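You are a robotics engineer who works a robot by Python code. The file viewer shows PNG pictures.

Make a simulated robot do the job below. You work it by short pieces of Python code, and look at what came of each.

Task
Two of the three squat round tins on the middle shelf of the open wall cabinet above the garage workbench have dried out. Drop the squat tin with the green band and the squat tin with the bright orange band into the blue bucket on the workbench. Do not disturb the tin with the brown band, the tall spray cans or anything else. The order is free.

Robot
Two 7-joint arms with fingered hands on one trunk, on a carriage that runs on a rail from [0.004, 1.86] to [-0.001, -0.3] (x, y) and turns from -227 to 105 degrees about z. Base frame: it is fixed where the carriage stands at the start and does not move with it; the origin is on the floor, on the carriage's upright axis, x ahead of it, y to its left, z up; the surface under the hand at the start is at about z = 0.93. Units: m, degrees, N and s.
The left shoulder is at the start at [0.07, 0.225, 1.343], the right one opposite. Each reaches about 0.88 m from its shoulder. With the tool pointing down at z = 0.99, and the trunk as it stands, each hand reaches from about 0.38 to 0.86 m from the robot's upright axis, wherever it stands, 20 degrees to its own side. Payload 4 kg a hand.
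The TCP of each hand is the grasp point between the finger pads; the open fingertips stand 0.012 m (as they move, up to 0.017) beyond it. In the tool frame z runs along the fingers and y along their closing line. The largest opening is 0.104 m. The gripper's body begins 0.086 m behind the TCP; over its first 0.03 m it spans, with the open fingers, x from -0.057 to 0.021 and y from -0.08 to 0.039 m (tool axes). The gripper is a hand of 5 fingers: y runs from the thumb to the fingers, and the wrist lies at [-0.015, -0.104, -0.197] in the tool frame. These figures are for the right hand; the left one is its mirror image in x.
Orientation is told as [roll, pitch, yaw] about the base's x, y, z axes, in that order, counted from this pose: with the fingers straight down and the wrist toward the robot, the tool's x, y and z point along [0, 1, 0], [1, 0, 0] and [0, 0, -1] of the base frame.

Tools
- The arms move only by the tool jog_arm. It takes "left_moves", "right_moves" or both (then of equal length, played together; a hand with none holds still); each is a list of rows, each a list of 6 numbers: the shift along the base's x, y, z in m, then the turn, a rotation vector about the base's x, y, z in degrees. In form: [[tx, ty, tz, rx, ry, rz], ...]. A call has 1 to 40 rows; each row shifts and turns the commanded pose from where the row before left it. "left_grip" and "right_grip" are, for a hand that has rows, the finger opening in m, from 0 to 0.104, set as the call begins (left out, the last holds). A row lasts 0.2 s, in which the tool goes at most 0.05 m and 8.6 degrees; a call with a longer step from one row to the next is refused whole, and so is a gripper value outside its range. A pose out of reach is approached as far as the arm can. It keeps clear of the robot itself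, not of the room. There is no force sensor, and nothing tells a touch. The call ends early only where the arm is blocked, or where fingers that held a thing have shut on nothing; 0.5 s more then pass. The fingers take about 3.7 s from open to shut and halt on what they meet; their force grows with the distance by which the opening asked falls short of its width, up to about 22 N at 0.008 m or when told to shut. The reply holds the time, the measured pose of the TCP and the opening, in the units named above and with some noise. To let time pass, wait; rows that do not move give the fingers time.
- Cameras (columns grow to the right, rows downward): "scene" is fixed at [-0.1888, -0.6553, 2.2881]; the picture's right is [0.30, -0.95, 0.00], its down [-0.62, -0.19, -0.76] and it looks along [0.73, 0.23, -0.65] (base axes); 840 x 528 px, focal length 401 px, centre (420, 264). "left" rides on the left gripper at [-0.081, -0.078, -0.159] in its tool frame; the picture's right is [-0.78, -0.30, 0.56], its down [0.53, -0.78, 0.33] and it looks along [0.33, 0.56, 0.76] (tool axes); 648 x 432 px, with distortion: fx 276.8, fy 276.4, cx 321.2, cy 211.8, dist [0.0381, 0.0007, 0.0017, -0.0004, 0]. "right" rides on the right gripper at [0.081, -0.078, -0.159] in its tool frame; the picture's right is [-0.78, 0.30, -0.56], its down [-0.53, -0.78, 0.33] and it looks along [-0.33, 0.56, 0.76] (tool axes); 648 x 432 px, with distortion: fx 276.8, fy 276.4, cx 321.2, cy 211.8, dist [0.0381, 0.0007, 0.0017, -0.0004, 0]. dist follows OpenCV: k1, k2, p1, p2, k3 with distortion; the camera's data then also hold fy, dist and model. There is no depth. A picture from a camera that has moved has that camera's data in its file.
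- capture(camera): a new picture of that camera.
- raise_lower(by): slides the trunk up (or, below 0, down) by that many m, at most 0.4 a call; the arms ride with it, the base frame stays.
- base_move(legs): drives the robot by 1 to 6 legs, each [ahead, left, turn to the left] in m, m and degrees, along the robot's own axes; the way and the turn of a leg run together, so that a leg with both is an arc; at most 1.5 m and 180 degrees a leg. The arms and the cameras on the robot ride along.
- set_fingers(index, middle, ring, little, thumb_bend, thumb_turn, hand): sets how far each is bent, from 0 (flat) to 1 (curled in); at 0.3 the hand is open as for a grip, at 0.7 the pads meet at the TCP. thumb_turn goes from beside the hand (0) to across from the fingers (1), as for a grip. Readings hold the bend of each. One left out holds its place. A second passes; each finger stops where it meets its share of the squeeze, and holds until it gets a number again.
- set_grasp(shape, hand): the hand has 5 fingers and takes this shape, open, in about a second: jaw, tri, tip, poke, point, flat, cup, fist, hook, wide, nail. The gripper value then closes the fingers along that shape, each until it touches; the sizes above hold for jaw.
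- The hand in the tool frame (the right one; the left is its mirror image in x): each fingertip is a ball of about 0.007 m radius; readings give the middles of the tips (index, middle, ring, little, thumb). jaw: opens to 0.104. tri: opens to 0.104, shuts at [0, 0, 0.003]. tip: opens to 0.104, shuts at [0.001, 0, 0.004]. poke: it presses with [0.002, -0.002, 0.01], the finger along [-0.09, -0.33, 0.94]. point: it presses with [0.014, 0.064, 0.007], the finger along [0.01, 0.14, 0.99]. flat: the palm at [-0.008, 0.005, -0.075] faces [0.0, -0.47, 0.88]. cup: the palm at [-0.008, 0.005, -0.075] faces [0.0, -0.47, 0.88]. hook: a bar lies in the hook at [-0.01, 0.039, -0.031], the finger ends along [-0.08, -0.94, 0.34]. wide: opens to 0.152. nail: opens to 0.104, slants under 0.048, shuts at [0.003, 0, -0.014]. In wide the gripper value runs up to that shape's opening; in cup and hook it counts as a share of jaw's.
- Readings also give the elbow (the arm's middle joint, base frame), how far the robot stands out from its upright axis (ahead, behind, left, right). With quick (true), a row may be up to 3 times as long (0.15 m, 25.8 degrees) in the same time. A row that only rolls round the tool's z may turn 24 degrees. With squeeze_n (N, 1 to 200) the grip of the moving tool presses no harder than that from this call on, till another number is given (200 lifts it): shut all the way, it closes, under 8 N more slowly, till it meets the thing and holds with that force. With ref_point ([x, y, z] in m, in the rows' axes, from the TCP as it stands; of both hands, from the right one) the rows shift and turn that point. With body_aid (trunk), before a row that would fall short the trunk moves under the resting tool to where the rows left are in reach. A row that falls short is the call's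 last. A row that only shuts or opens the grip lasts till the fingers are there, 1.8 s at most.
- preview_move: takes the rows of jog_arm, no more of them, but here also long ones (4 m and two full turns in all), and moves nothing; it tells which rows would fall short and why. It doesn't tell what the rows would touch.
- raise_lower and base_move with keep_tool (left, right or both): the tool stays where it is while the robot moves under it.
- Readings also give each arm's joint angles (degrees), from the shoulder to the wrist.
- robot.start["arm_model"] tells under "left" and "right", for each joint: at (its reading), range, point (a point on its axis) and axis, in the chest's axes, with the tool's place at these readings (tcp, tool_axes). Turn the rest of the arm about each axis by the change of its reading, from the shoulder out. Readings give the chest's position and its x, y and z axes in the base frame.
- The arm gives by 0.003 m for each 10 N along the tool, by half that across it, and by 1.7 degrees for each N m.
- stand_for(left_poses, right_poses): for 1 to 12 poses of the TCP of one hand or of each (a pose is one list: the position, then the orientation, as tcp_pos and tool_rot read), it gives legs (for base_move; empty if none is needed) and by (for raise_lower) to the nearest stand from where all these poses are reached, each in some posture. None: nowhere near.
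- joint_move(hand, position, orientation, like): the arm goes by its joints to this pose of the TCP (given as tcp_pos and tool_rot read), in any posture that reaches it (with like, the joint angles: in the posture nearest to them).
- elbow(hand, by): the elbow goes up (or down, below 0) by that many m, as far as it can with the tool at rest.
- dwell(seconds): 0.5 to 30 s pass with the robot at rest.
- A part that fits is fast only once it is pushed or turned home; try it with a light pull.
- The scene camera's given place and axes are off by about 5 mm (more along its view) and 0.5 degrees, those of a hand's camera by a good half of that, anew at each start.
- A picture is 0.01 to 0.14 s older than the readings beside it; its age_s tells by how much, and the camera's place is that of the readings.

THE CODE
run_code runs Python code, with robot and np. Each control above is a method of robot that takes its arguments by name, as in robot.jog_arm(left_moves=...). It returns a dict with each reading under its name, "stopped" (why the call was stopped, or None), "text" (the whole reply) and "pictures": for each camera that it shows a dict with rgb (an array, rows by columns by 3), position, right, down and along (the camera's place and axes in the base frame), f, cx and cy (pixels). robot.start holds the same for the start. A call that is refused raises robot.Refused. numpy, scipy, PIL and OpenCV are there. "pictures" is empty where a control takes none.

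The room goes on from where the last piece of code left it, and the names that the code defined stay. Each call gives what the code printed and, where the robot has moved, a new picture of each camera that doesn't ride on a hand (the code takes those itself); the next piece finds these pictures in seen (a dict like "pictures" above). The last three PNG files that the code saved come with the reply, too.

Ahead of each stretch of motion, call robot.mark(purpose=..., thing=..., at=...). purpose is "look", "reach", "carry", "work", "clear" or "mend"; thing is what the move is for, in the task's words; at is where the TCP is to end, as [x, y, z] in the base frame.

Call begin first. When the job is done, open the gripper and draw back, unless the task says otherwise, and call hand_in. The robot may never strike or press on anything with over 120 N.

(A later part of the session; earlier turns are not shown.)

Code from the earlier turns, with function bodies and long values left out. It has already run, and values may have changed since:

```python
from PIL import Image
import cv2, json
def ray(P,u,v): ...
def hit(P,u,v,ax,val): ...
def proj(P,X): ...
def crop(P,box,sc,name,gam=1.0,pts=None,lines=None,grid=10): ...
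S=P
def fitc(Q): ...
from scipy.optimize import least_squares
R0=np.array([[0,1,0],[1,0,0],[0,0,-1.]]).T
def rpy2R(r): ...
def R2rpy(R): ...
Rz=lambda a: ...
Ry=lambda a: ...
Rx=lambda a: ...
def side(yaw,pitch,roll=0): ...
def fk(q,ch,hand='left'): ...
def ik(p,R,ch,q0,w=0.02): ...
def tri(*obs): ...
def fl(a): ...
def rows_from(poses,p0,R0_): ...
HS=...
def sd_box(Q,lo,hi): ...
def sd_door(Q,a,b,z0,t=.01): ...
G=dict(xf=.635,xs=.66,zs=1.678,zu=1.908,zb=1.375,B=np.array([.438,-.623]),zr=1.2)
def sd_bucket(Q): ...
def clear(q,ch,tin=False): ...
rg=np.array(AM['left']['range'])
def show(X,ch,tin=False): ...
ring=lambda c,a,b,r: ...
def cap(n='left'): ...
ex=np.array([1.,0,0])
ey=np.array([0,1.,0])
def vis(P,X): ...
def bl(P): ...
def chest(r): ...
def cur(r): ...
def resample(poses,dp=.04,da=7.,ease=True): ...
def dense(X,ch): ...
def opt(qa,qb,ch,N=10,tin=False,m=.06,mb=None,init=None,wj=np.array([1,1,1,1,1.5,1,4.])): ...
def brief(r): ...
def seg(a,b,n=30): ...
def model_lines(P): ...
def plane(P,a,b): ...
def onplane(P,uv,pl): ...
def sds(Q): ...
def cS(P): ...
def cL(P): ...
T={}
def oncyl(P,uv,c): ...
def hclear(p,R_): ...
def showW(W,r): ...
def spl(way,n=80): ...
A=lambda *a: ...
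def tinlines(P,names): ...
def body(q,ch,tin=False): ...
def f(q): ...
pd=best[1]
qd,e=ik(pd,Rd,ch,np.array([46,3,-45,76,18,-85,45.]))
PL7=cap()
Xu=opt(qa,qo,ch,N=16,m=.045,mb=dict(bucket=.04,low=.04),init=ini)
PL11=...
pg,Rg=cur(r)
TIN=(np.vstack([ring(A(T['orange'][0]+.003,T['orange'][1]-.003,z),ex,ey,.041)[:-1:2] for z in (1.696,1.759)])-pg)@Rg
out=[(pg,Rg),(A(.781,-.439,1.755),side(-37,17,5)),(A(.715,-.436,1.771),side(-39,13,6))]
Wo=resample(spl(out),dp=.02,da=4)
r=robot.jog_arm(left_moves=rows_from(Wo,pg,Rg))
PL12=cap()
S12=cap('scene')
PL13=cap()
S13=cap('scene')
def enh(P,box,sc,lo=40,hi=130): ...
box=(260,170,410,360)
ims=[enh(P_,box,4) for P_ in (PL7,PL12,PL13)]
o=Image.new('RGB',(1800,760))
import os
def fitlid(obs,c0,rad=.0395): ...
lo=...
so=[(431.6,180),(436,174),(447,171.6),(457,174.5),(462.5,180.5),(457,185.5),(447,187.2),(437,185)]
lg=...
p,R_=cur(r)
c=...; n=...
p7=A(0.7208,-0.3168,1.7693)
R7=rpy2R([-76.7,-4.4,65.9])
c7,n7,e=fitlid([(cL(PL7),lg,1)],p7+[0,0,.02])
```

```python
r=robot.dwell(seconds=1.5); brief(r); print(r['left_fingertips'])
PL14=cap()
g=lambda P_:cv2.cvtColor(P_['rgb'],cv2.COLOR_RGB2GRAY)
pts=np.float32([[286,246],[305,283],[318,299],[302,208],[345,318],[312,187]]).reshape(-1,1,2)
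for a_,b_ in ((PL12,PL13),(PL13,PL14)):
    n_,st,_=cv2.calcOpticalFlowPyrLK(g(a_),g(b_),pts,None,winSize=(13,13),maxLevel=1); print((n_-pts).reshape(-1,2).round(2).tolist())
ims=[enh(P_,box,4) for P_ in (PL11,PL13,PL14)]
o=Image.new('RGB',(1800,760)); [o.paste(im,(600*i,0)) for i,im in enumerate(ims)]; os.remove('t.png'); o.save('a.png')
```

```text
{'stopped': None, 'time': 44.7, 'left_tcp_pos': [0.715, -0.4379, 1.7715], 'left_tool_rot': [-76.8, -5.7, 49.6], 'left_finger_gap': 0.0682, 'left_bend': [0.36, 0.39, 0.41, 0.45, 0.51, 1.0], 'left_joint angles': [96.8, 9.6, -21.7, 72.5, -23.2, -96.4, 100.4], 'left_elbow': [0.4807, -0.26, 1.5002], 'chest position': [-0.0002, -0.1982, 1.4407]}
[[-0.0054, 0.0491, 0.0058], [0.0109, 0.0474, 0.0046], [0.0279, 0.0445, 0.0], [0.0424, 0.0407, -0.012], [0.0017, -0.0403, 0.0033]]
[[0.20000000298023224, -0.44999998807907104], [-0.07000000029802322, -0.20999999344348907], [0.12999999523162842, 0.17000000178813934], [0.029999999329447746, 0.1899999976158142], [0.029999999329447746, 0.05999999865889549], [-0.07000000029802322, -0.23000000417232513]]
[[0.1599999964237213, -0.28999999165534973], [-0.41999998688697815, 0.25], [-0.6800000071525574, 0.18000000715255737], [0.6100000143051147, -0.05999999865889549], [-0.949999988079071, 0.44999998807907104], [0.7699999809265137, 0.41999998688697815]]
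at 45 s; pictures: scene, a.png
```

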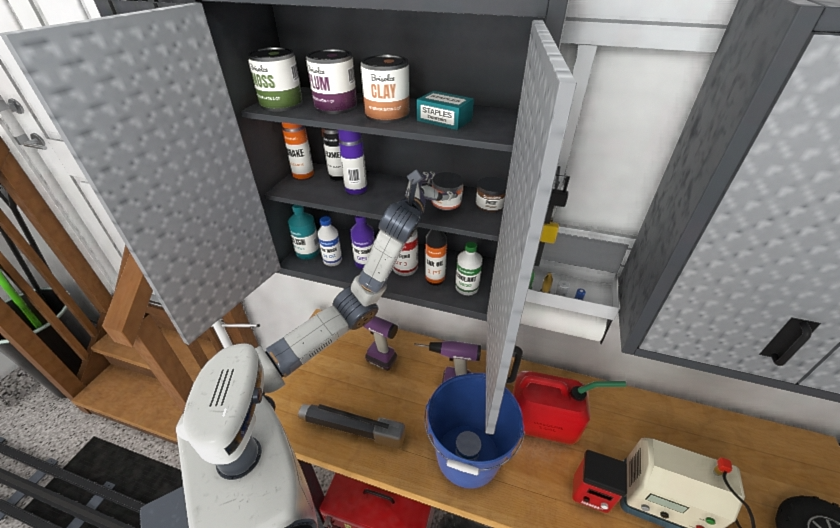

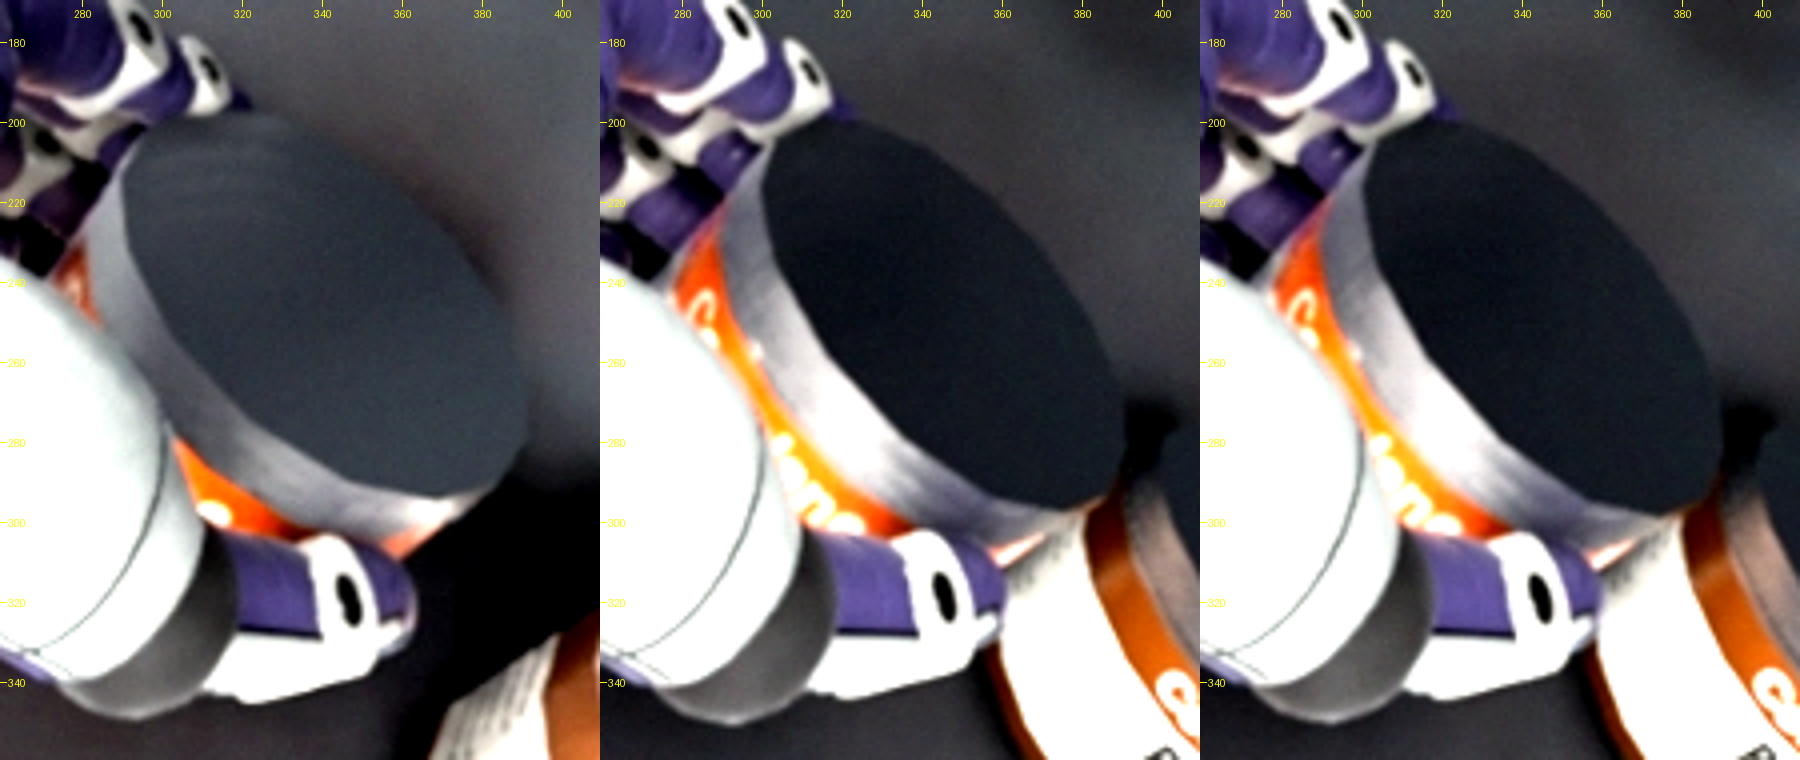

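```python
p,R_=cur(r); ch=chest(r)
u_=np.cross(n,ex); u_/=np.linalg.norm(u_); v_=np.cross(n,u_)
TIN=(np.vstack([ring(c-n*h,u_,v_,.041)[:-1:2] for h in (0,.063)])-p)@R_
HSo=HS.copy(); HS[:5,:3]=r['left_fingertips']; HS[11,1]=-.048
def opt2(qa,qb,ini,m=.042):
    N=len(ini); wj=np.array([1,1,1,1,1.5,1,3.])
    def f(x):
        X=np.vstack([qa,x.reshape(N,7),qb]); res=[]; Ps=[]
        for i,q in enumerate(X):
            Q,rr,p,R_,pts=body(q,ch,True); Ps.append(np.r_[p,.15*R_.ravel()])
            if 0<i<=N:
                for k,v in sds(Q).items(): res.append([60*np.linalg.norm(np.maximum(dict(bucket=.038,bench=.07).get(k,m)-(v-rr),0))])
                res.append(.2*np.maximum(np.maximum(rg[:,0]+14-q,q-rg[:,1]+8),0))
                d=np.linalg.norm((p+R_@[.009,0,.008])[:2]-G['B']); res.append([100*max(0,-R_[2,2]-.3)*min(.05,max(0,d-.065))])
        Ps=np.array(Ps)
        res+=[.015*(wj*np.diff(X,axis=0)).ravel(),.03*(wj*np.diff(X,2,axis=0)).ravel(),5*np.diff(Ps,axis=0).ravel(),14*np.diff(Ps,2,axis=0).ravel()]
        return np.concatenate(res)
    z=least_squares(f,ini.ravel(),max_nfev=50); return np.vstack([qa,z.x.reshape(N,7),qb])
q1,_=ik(p,R_,ch,np.array(r['left_joint angles']))
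pd2=A(.441,-.633,1.098); qd2,_=ik(pd2,Rz(-45)@Ry(4)@R0,ch,qd)
Xd=opt2(q1,qd2,Xu[::-1][1:-1].copy()); show(Xd,ch,True)
W=resample(dense(Xd,ch),dp=.03,da=5.5); rows=rows_from(W,*cur(r)); print(len(rows),robot.preview_move(left_moves=rows)['text'])
q=q1; mc=[]
for w in W: q,e=ik(*w,ch,q); mc.append(round(min(clear(q,ch,True).values()),3))
print(mc)
```

```text
[ 97.  10. -22.  72. -23. -96. 100.] [ 0.715 -0.438  1.771] ypr [-39.  13.   6.] el [ 0.48 -0.26  1.5 ] [('low', 0.029), ('up', 0.065)]
[ 95.   9. -21.  80. -21. -96.  97.] [ 0.677 -0.447  1.786] ypr [-44.  10.   9.] el [ 0.48 -0.27  1.49] [('low', 0.041), ('bottom', 0.075)]
[ 93.   8. -20.  88. -19. -96.  94.] [ 0.64  -0.457  1.789] ypr [-49.   7.  12.] el [ 0.48 -0.27  1.48] [('low', 0.046), ('bottom', 0.073)]
[ 89.   7. -19.  96. -17. -95.  91.] [ 0.605 -0.466  1.782] ypr [-54.   5.  16.] el [ 0.48 -0.28  1.45] [('low', 0.047), ('bottom', 0.073)]
[ 85.   6. -19. 104. -15. -94.  88.] [ 0.573 -0.475  1.765] ypr [-59.   4.  19.] el [ 0.47 -0.28  1.43] [('low', 0.042), ('bottom', 0.076)]
[ 79.   5. -18. 111. -13. -93.  86.] [ 0.544 -0.484  1.737] ypr [-64.   4.  23.] el [ 0.47 -0.29  1.39] [('low', 0.042), ('rdoor', 0.075)]
[ 73.   4. -18. 118. -11. -91.  83.] [ 0.52  -0.492  1.702] ypr [-69.   5.  26.] el [ 0.46 -0.28  1.36] [('low', 0.059), ('rdoor', 0.071)]
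[ 66.   4. -18. 123.  -9. -89.  80.] [ 0.499 -0.5    1.661] ypr [-73.   7.  29.] el [ 0.45 -0.28  1.32] [('rdoor', 0.067), ('low', 0.074)]
[ 58.   3. -19. 128.  -6. -87.  77.] [ 0.479 -0.509  1.615] ypr [-77.  10.  31.] el [ 0.43 -0.27  1.28] [('rdoor', 0.062), ('low', 0.089)]
[ 51.   4. -20. 132.  -4. -85.  74.] [ 0.463 -0.517  1.566] ypr [-81.  14.  32.] el [ 0.42 -0.25  1.24] [('rdoor', 0.058), ('low', 0.102)]
[ 45.   5. -22. 133.  -1. -83.  70.] [ 0.449 -0.527  1.514] ypr [-84.  20.  33.] el [ 0.4  -0.23  1.21] [('rdoor', 0.051), ('bottom', 0.103)]
[ 40.   6. -24. 133.   1. -82.  67.] [ 0.438 -0.539  1.458] ypr [-87.  27.  34.] el [ 0.39 -0.21  1.19] [('rdoor', 0.041), ('bottom', 0.087)]
[ 37.   8. -27. 130.   3. -83.  63.] [ 0.434 -0.555  1.399] ypr [-89.  37.  35.] el [ 0.39 -0.2   1.18] [('rdoor', 0.042), ('bottom', 0.088)]
[ 37.   8. -31. 124.   5. -84.  60.] [ 0.433 -0.574  1.339] ypr [-92.  47.  35.] el [ 0.39 -0.19  1.18] [('rdoor', 0.054), ('bottom', 0.1)]
[ 38.   9. -35. 116.   7. -85.  56.] [ 0.434 -0.592  1.278] ypr [-95.  58.  34.] el [ 0.39 -0.2   1.18] [('bucket', 0.067), ('rdoor', 0.091)]
[ 40.   8. -39. 106.   9. -86.  52.] [ 0.436 -0.609  1.218] ypr [-99.  70.  32.] el [ 0.4  -0.21  1.19] [('bucket', 0.058), ('rdoor', 0.082)]
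[ 43.   6. -44.  94.  11. -86.  49.] [ 0.439 -0.623  1.157] ypr [-111.   81.   22.] el [ 0.4  -0.22  1.2 ] [('bucket', 0.051), ('rdoor', 0.105)]
[ 47.   2. -49.  79.  13. -85.  45.] [ 0.441 -0.633  1.098] ypr [135.  86. -90.] el [ 0.39 -0.25  1.22] [('bucket', 0.039), ('rdoor', 0.116)]
31 every row is in reach
left fingertips at the last pose, as now bent (base frame): [[0.471, -0.671, 1.089], [0.482, -0.657, 1.091], [0.493, -0.644, 1.095], [0.5, -0.632, 1.107], [0.414, -0.604, 1.097]]
[0.035, 0.042, 0.045, 0.048, 0.044, 0.041, 0.041, 0.051, 0.062, 0.068, 0.065, 0.062, 0.06, 0.057, 0.054, 0.05, 0.044, 0.038, 0.034, 0.044, 0.047, 0.056, 0.074, 0.068, 0.059, 0.058, 0.057, 0.052, 0.048, 0.042, 0.039]
at 45 s; pictures: scene
```

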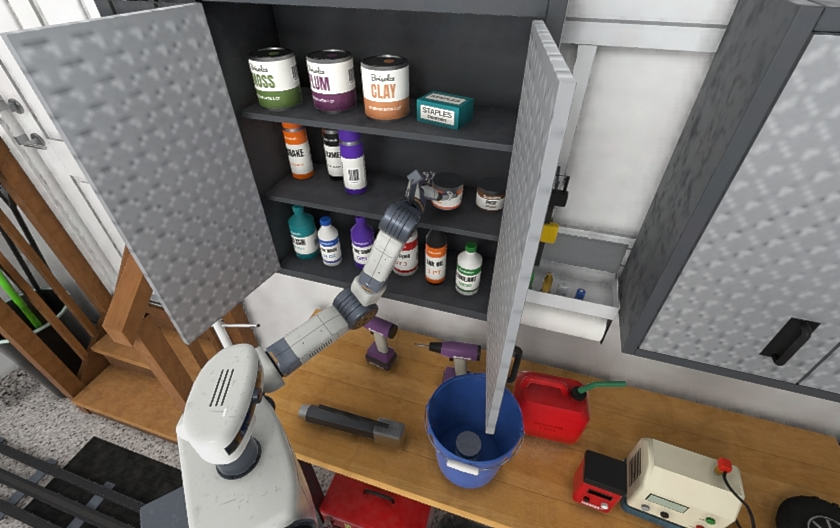

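```python
robot.mark(purpose='carry',thing='squat tin with the bright orange band',at=fl(pd2))
r=robot.jog_arm(left_moves=rows); brief(r)
PL15=cap(); S15=cap('scene')
crop(PL15,(0,0,648,432),2,'a.png',.6,lines=bl(cL(PL15)),grid=50); crop(S15,(380,320,580,500),5,'b.png',.7,grid=20)
```

```text
{'stopped': None, 'time': 51.4, 'left_tcp_pos': [0.4411, -0.6323, 1.0967], 'left_tool_rot': [-0.3, 3.5, -44.9], 'left_finger_gap': 0.0666, 'left_bend': [0.36, 0.39, 0.42, 0.44, 0.53, 0.99], 'left_joint angles': [55.8, 8.7, -65.0, 79.5, 25.1, -80.6, 56.8], 'left_elbow': [0.4343, -0.2418, 1.2597], 'chest position': [0.0003, -0.1972, 1.4415]}
at 51 s; pictures: scene, a.png, b.png
```

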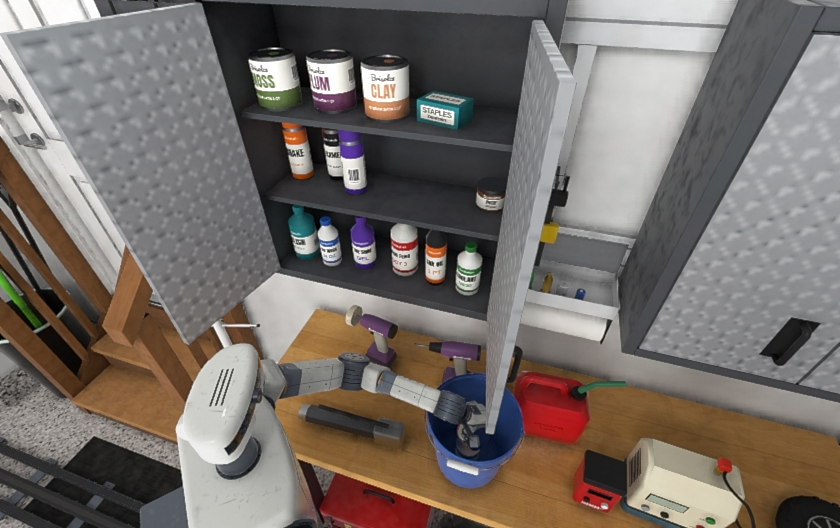

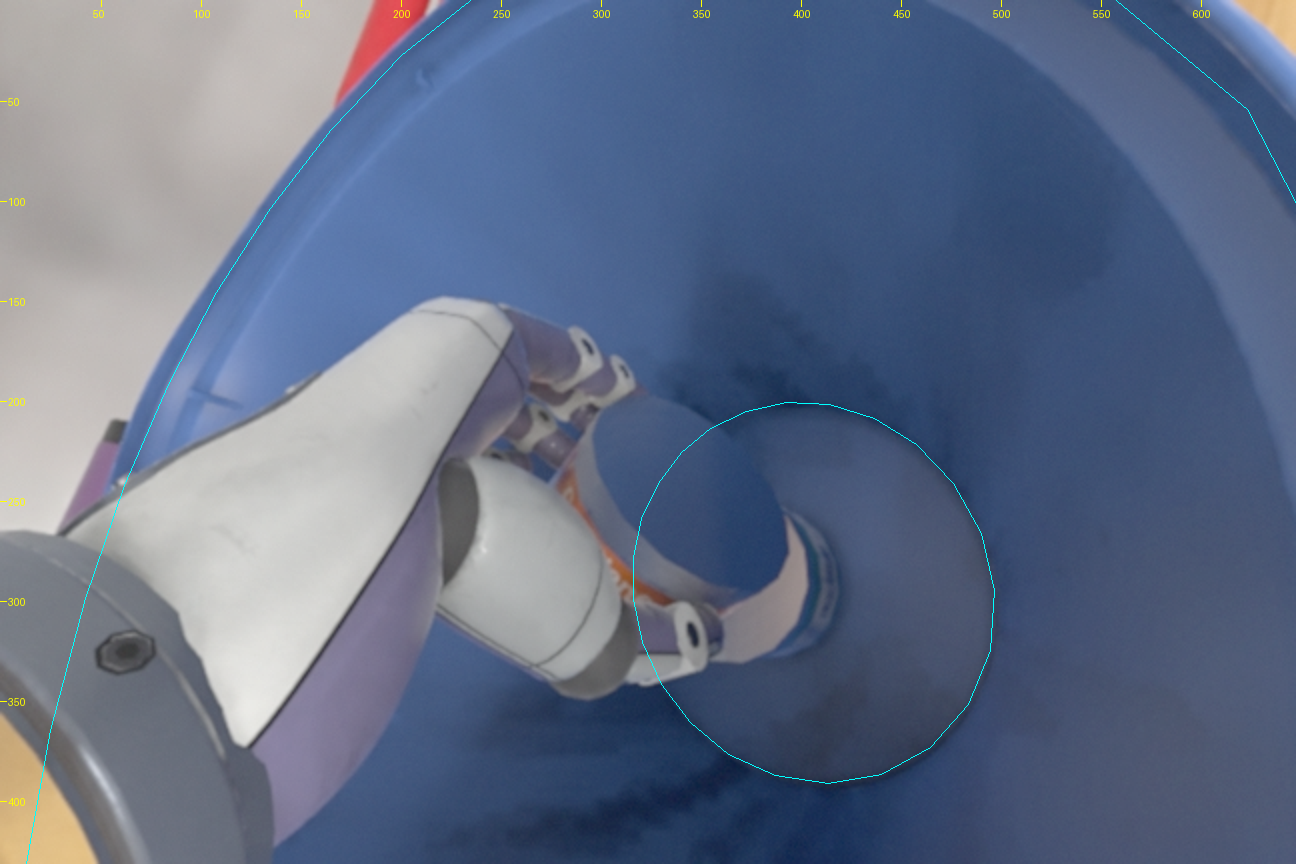

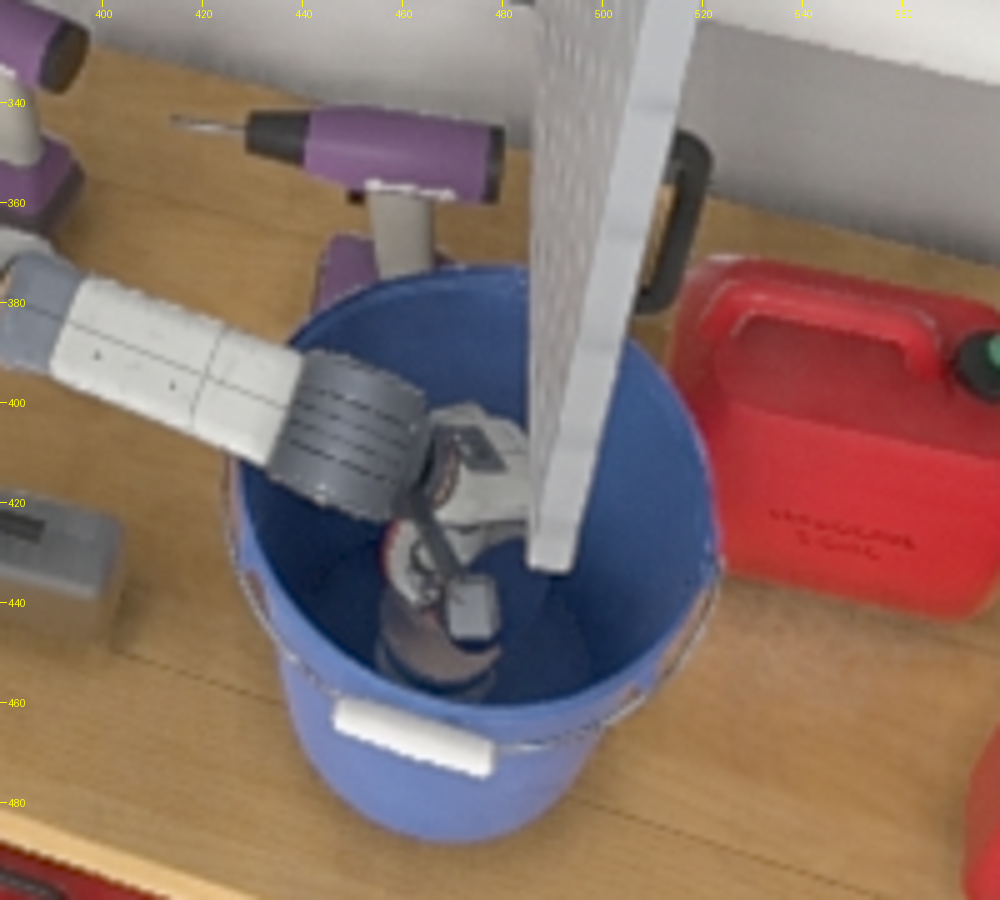

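```python
robot.mark(purpose='clear',thing='squat tin with the bright orange band',at=[.48,-.46,1.33])
r=robot.jog_arm(left_moves=[[0,0,0,0,0,0]],left_grip=0.104); brief(r)
HS[:]=HSo; ch=chest(r)
way=[cur(r),fk(Xu[2],ch)[:2],(A(.462,-.575,1.285),side(-75,68,46)),(A(.48,-.46,1.33),side(-60,52,49))]
W=resample(spl(way),dp=.035,da=6); rows=rows_from(W,*cur(r)); print(robot.preview_move(left_moves=rows)['text'])
q=np.array(r['left_joint angles']); Qs=[]
for w in W: q,e=ik(*w,ch,q); Qs.append(q)
show(Qs,ch)
PL16=cap(); crop(PL16,(0,0,648,432),2,'a.png',.6,grid=50)
```

```text
{'stopped': None, 'time': 54.2, 'left_tcp_pos': [0.441, -0.633, 1.097], 'left_tool_rot': [0.0, 3.4, -44.9], 'left_finger_gap': 0.0967, 'left_bend': [0.3, 0.3, 0.3, 0.31, 0.35, 0.97], 'left_joint angles': [55.9, 8.6, -65.1, 79.1, 24.9, -80.5, 56.7], 'left_elbow': [0.4369, -0.2433, 1.2588], 'chest position': [-0.0, -0.1971, 1.4415]}
every row is in reach
left fingertips at the last pose, as now bent (base frame): [[0.529, -0.477, 1.357], [0.537, -0.463, 1.35], [0.543, -0.448, 1.347], [0.541, -0.424, 1.355], [0.429, -0.448, 1.302]]
[ 56.  10. -64.  82.  25. -82.  58.] [ 0.443 -0.63   1.113] ypr [161.  87. -65.] el [ 0.44 -0.24  1.26] [('bucket', 0.038), ('rdoor', 0.11)]
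[ 57.  12. -62.  88.  24. -85.  61.] [ 0.448 -0.623  1.146] ypr [-128.   87.    3.] el [ 0.45 -0.23  1.27] [('bucket', 0.04), ('rdoor', 0.099)]
[ 57.  14. -60.  93.  23. -88.  64.] [ 0.451 -0.615  1.178] ypr [-102.   83.   27.] el [ 0.46 -0.22  1.27] [('bucket', 0.041), ('rdoor', 0.086)]
[ 58.  16. -58.  99.  22. -90.  67.] [ 0.455 -0.606  1.21 ] ypr [-92.  80.  35.] el [ 0.47 -0.21  1.27] [('bucket', 0.041), ('rdoor', 0.065)]
[ 58.  17. -57. 104.  20. -93.  70.] [ 0.457 -0.597  1.241] ypr [-84.  75.  41.] el [ 0.47 -0.2   1.28] [('bucket', 0.047), ('rdoor', 0.056)]
[ 58.  19. -55. 109.  17. -95.  73.] [ 0.46  -0.584  1.272] ypr [-78.  71.  45.] el [ 0.48 -0.2   1.28] [('bucket', 0.06), ('rdoor', 0.062)]
[ 58.  21. -54. 115.  14. -97.  77.] [ 0.464 -0.566  1.293] ypr [-73.  66.  47.] el [ 0.48 -0.18  1.28] [('bucket', 0.069), ('rdoor', 0.082)]
[ 56.  24. -53. 122.  10. -99.  80.] [ 0.468 -0.539  1.31 ] ypr [-69.  61.  48.] el [ 0.49 -0.16  1.28] [('bucket', 0.076), ('bottom', 0.087)]
[  54.   28.  -52.  128.    7. -102.   82.] [ 0.473 -0.509  1.322] ypr [-65.  57.  49.] el [ 0.49 -0.14  1.27] [('bottom', 0.079), ('bucket', 0.082)]
[  52.   32.  -51.  134.    3. -103.   85.] [ 0.478 -0.476  1.329] ypr [-62.  54.  49.] el [ 0.49 -0.11  1.27] [('bottom', 0.075), ('bucket', 0.091)]
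[  50.   34.  -51.  137.    1. -104.   86.] [ 0.48 -0.46  1.33] ypr [-60.  52.  49.] el [ 0.49 -0.1   1.27] [('bottom', 0.074), ('bucket', 0.095)]
at 55 s; pictures: scene, a.png
```

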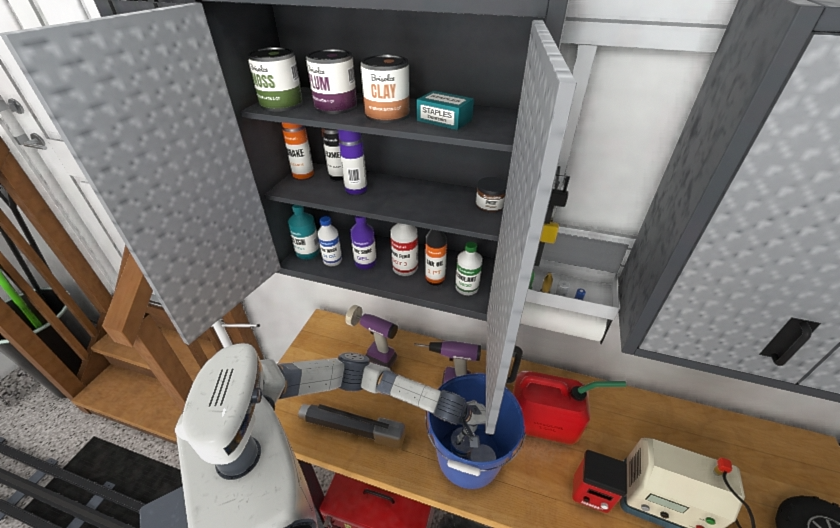

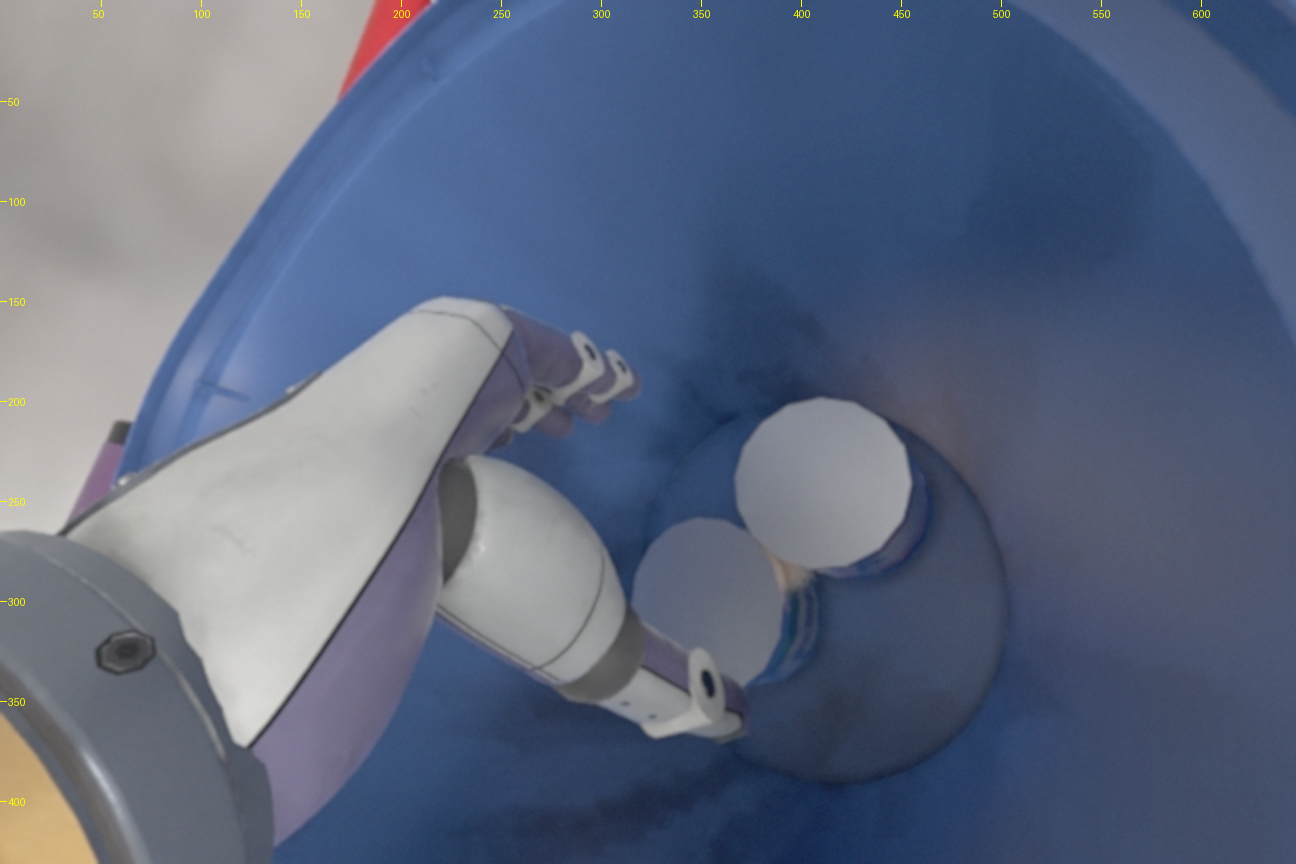

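```python
robot.mark(purpose='clear',thing='blue bucket',at=[.48,-.46,1.33])
r=robot.jog_arm(left_moves=rows); brief(r)
SE=cap('scene')
crop(SE,(400,270,600,500),5,'a.png',.7,grid=20)
d=np.abs(cv2.GaussianBlur(SE['rgb'],(3,3),0).astype(int)-cv2.GaussianBlur(S['rgb'],(3,3),0).astype(int)).max(2)
Image.fromarray(np.clip(d*4,0,255).astype(np.uint8)).resize((1260,792)).save('b.png')
```

```text
{'stopped': None, 'time': 57.3, 'left_tcp_pos': [0.4811, -0.4592, 1.329], 'left_tool_rot': [-27.3, -27.3, -12.6], 'left_finger_gap': 0.0967, 'left_bend': [0.3, 0.3, 0.3, 0.31, 0.35, 0.97], 'left_joint angles': [50.4, 35.0, -50.8, 136.9, 2.4, -103.0, 86.9], 'left_elbow': [0.4946, -0.0917, 1.267], 'chest position': [0.0001, -0.1969, 1.4411]}
at 57 s; pictures: scene, a.png, b.png
```

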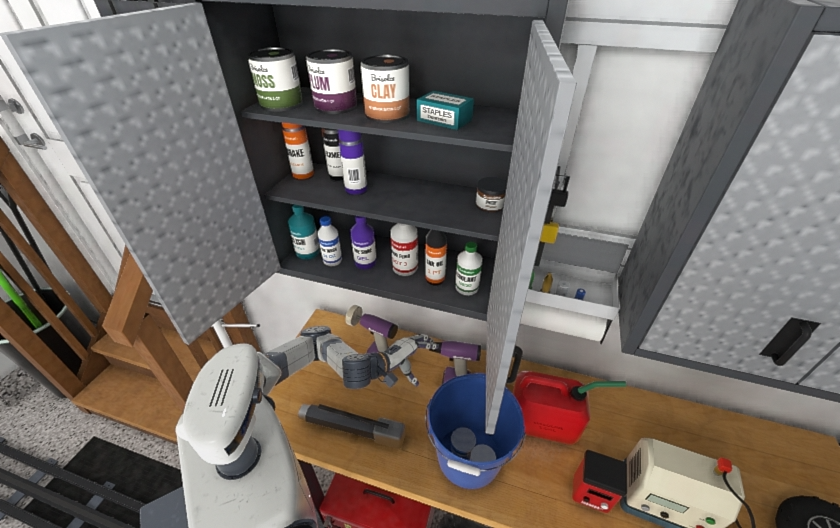

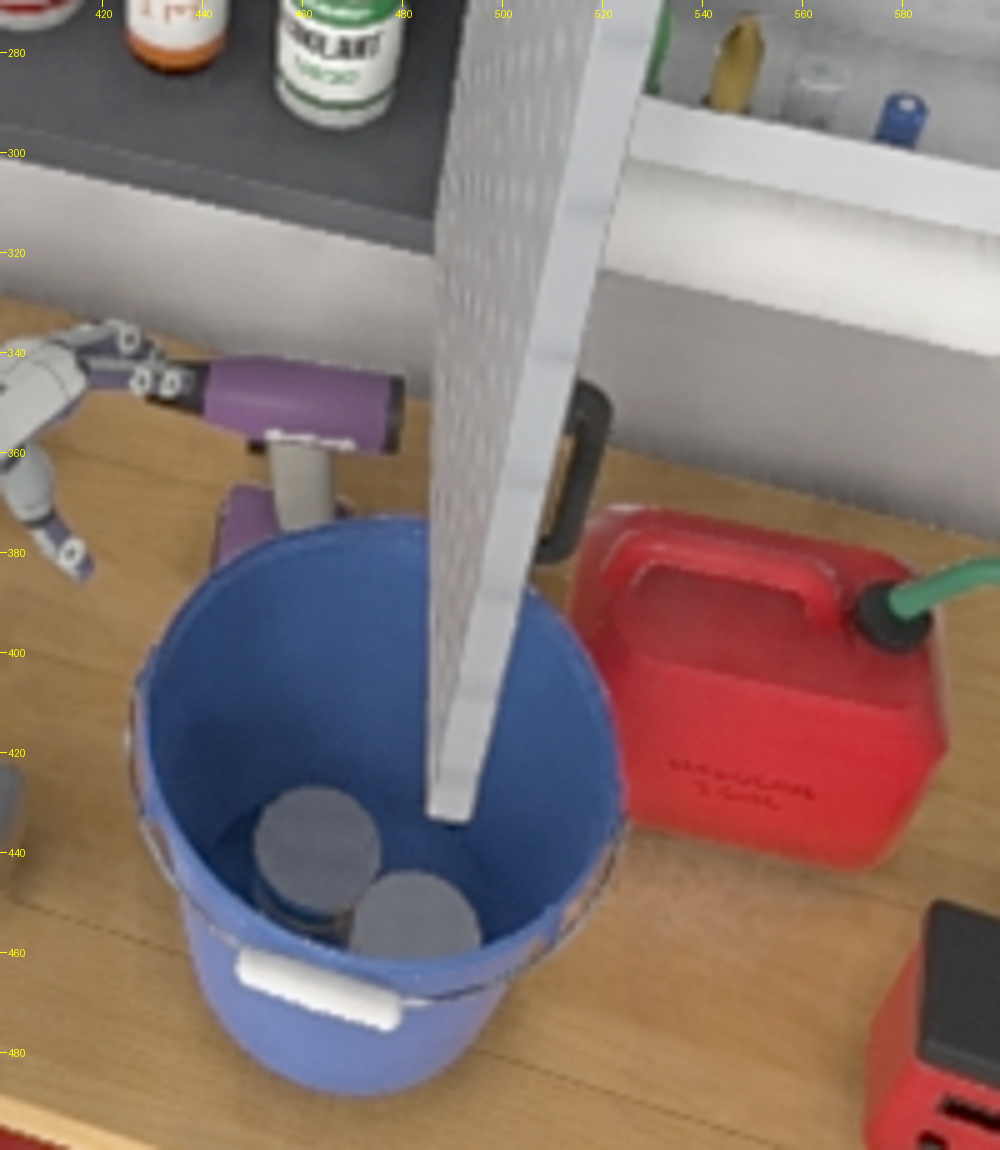

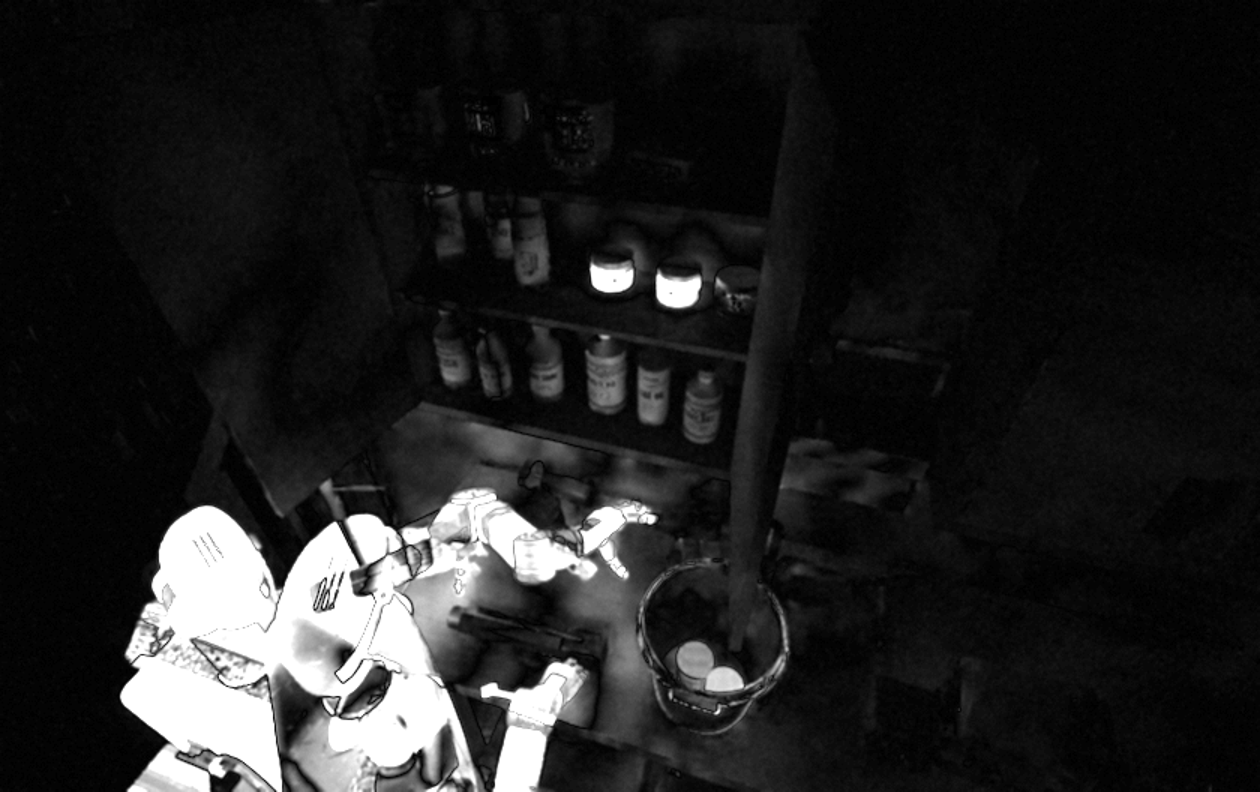

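Request:
hand_in()

```text
Handed in.
```

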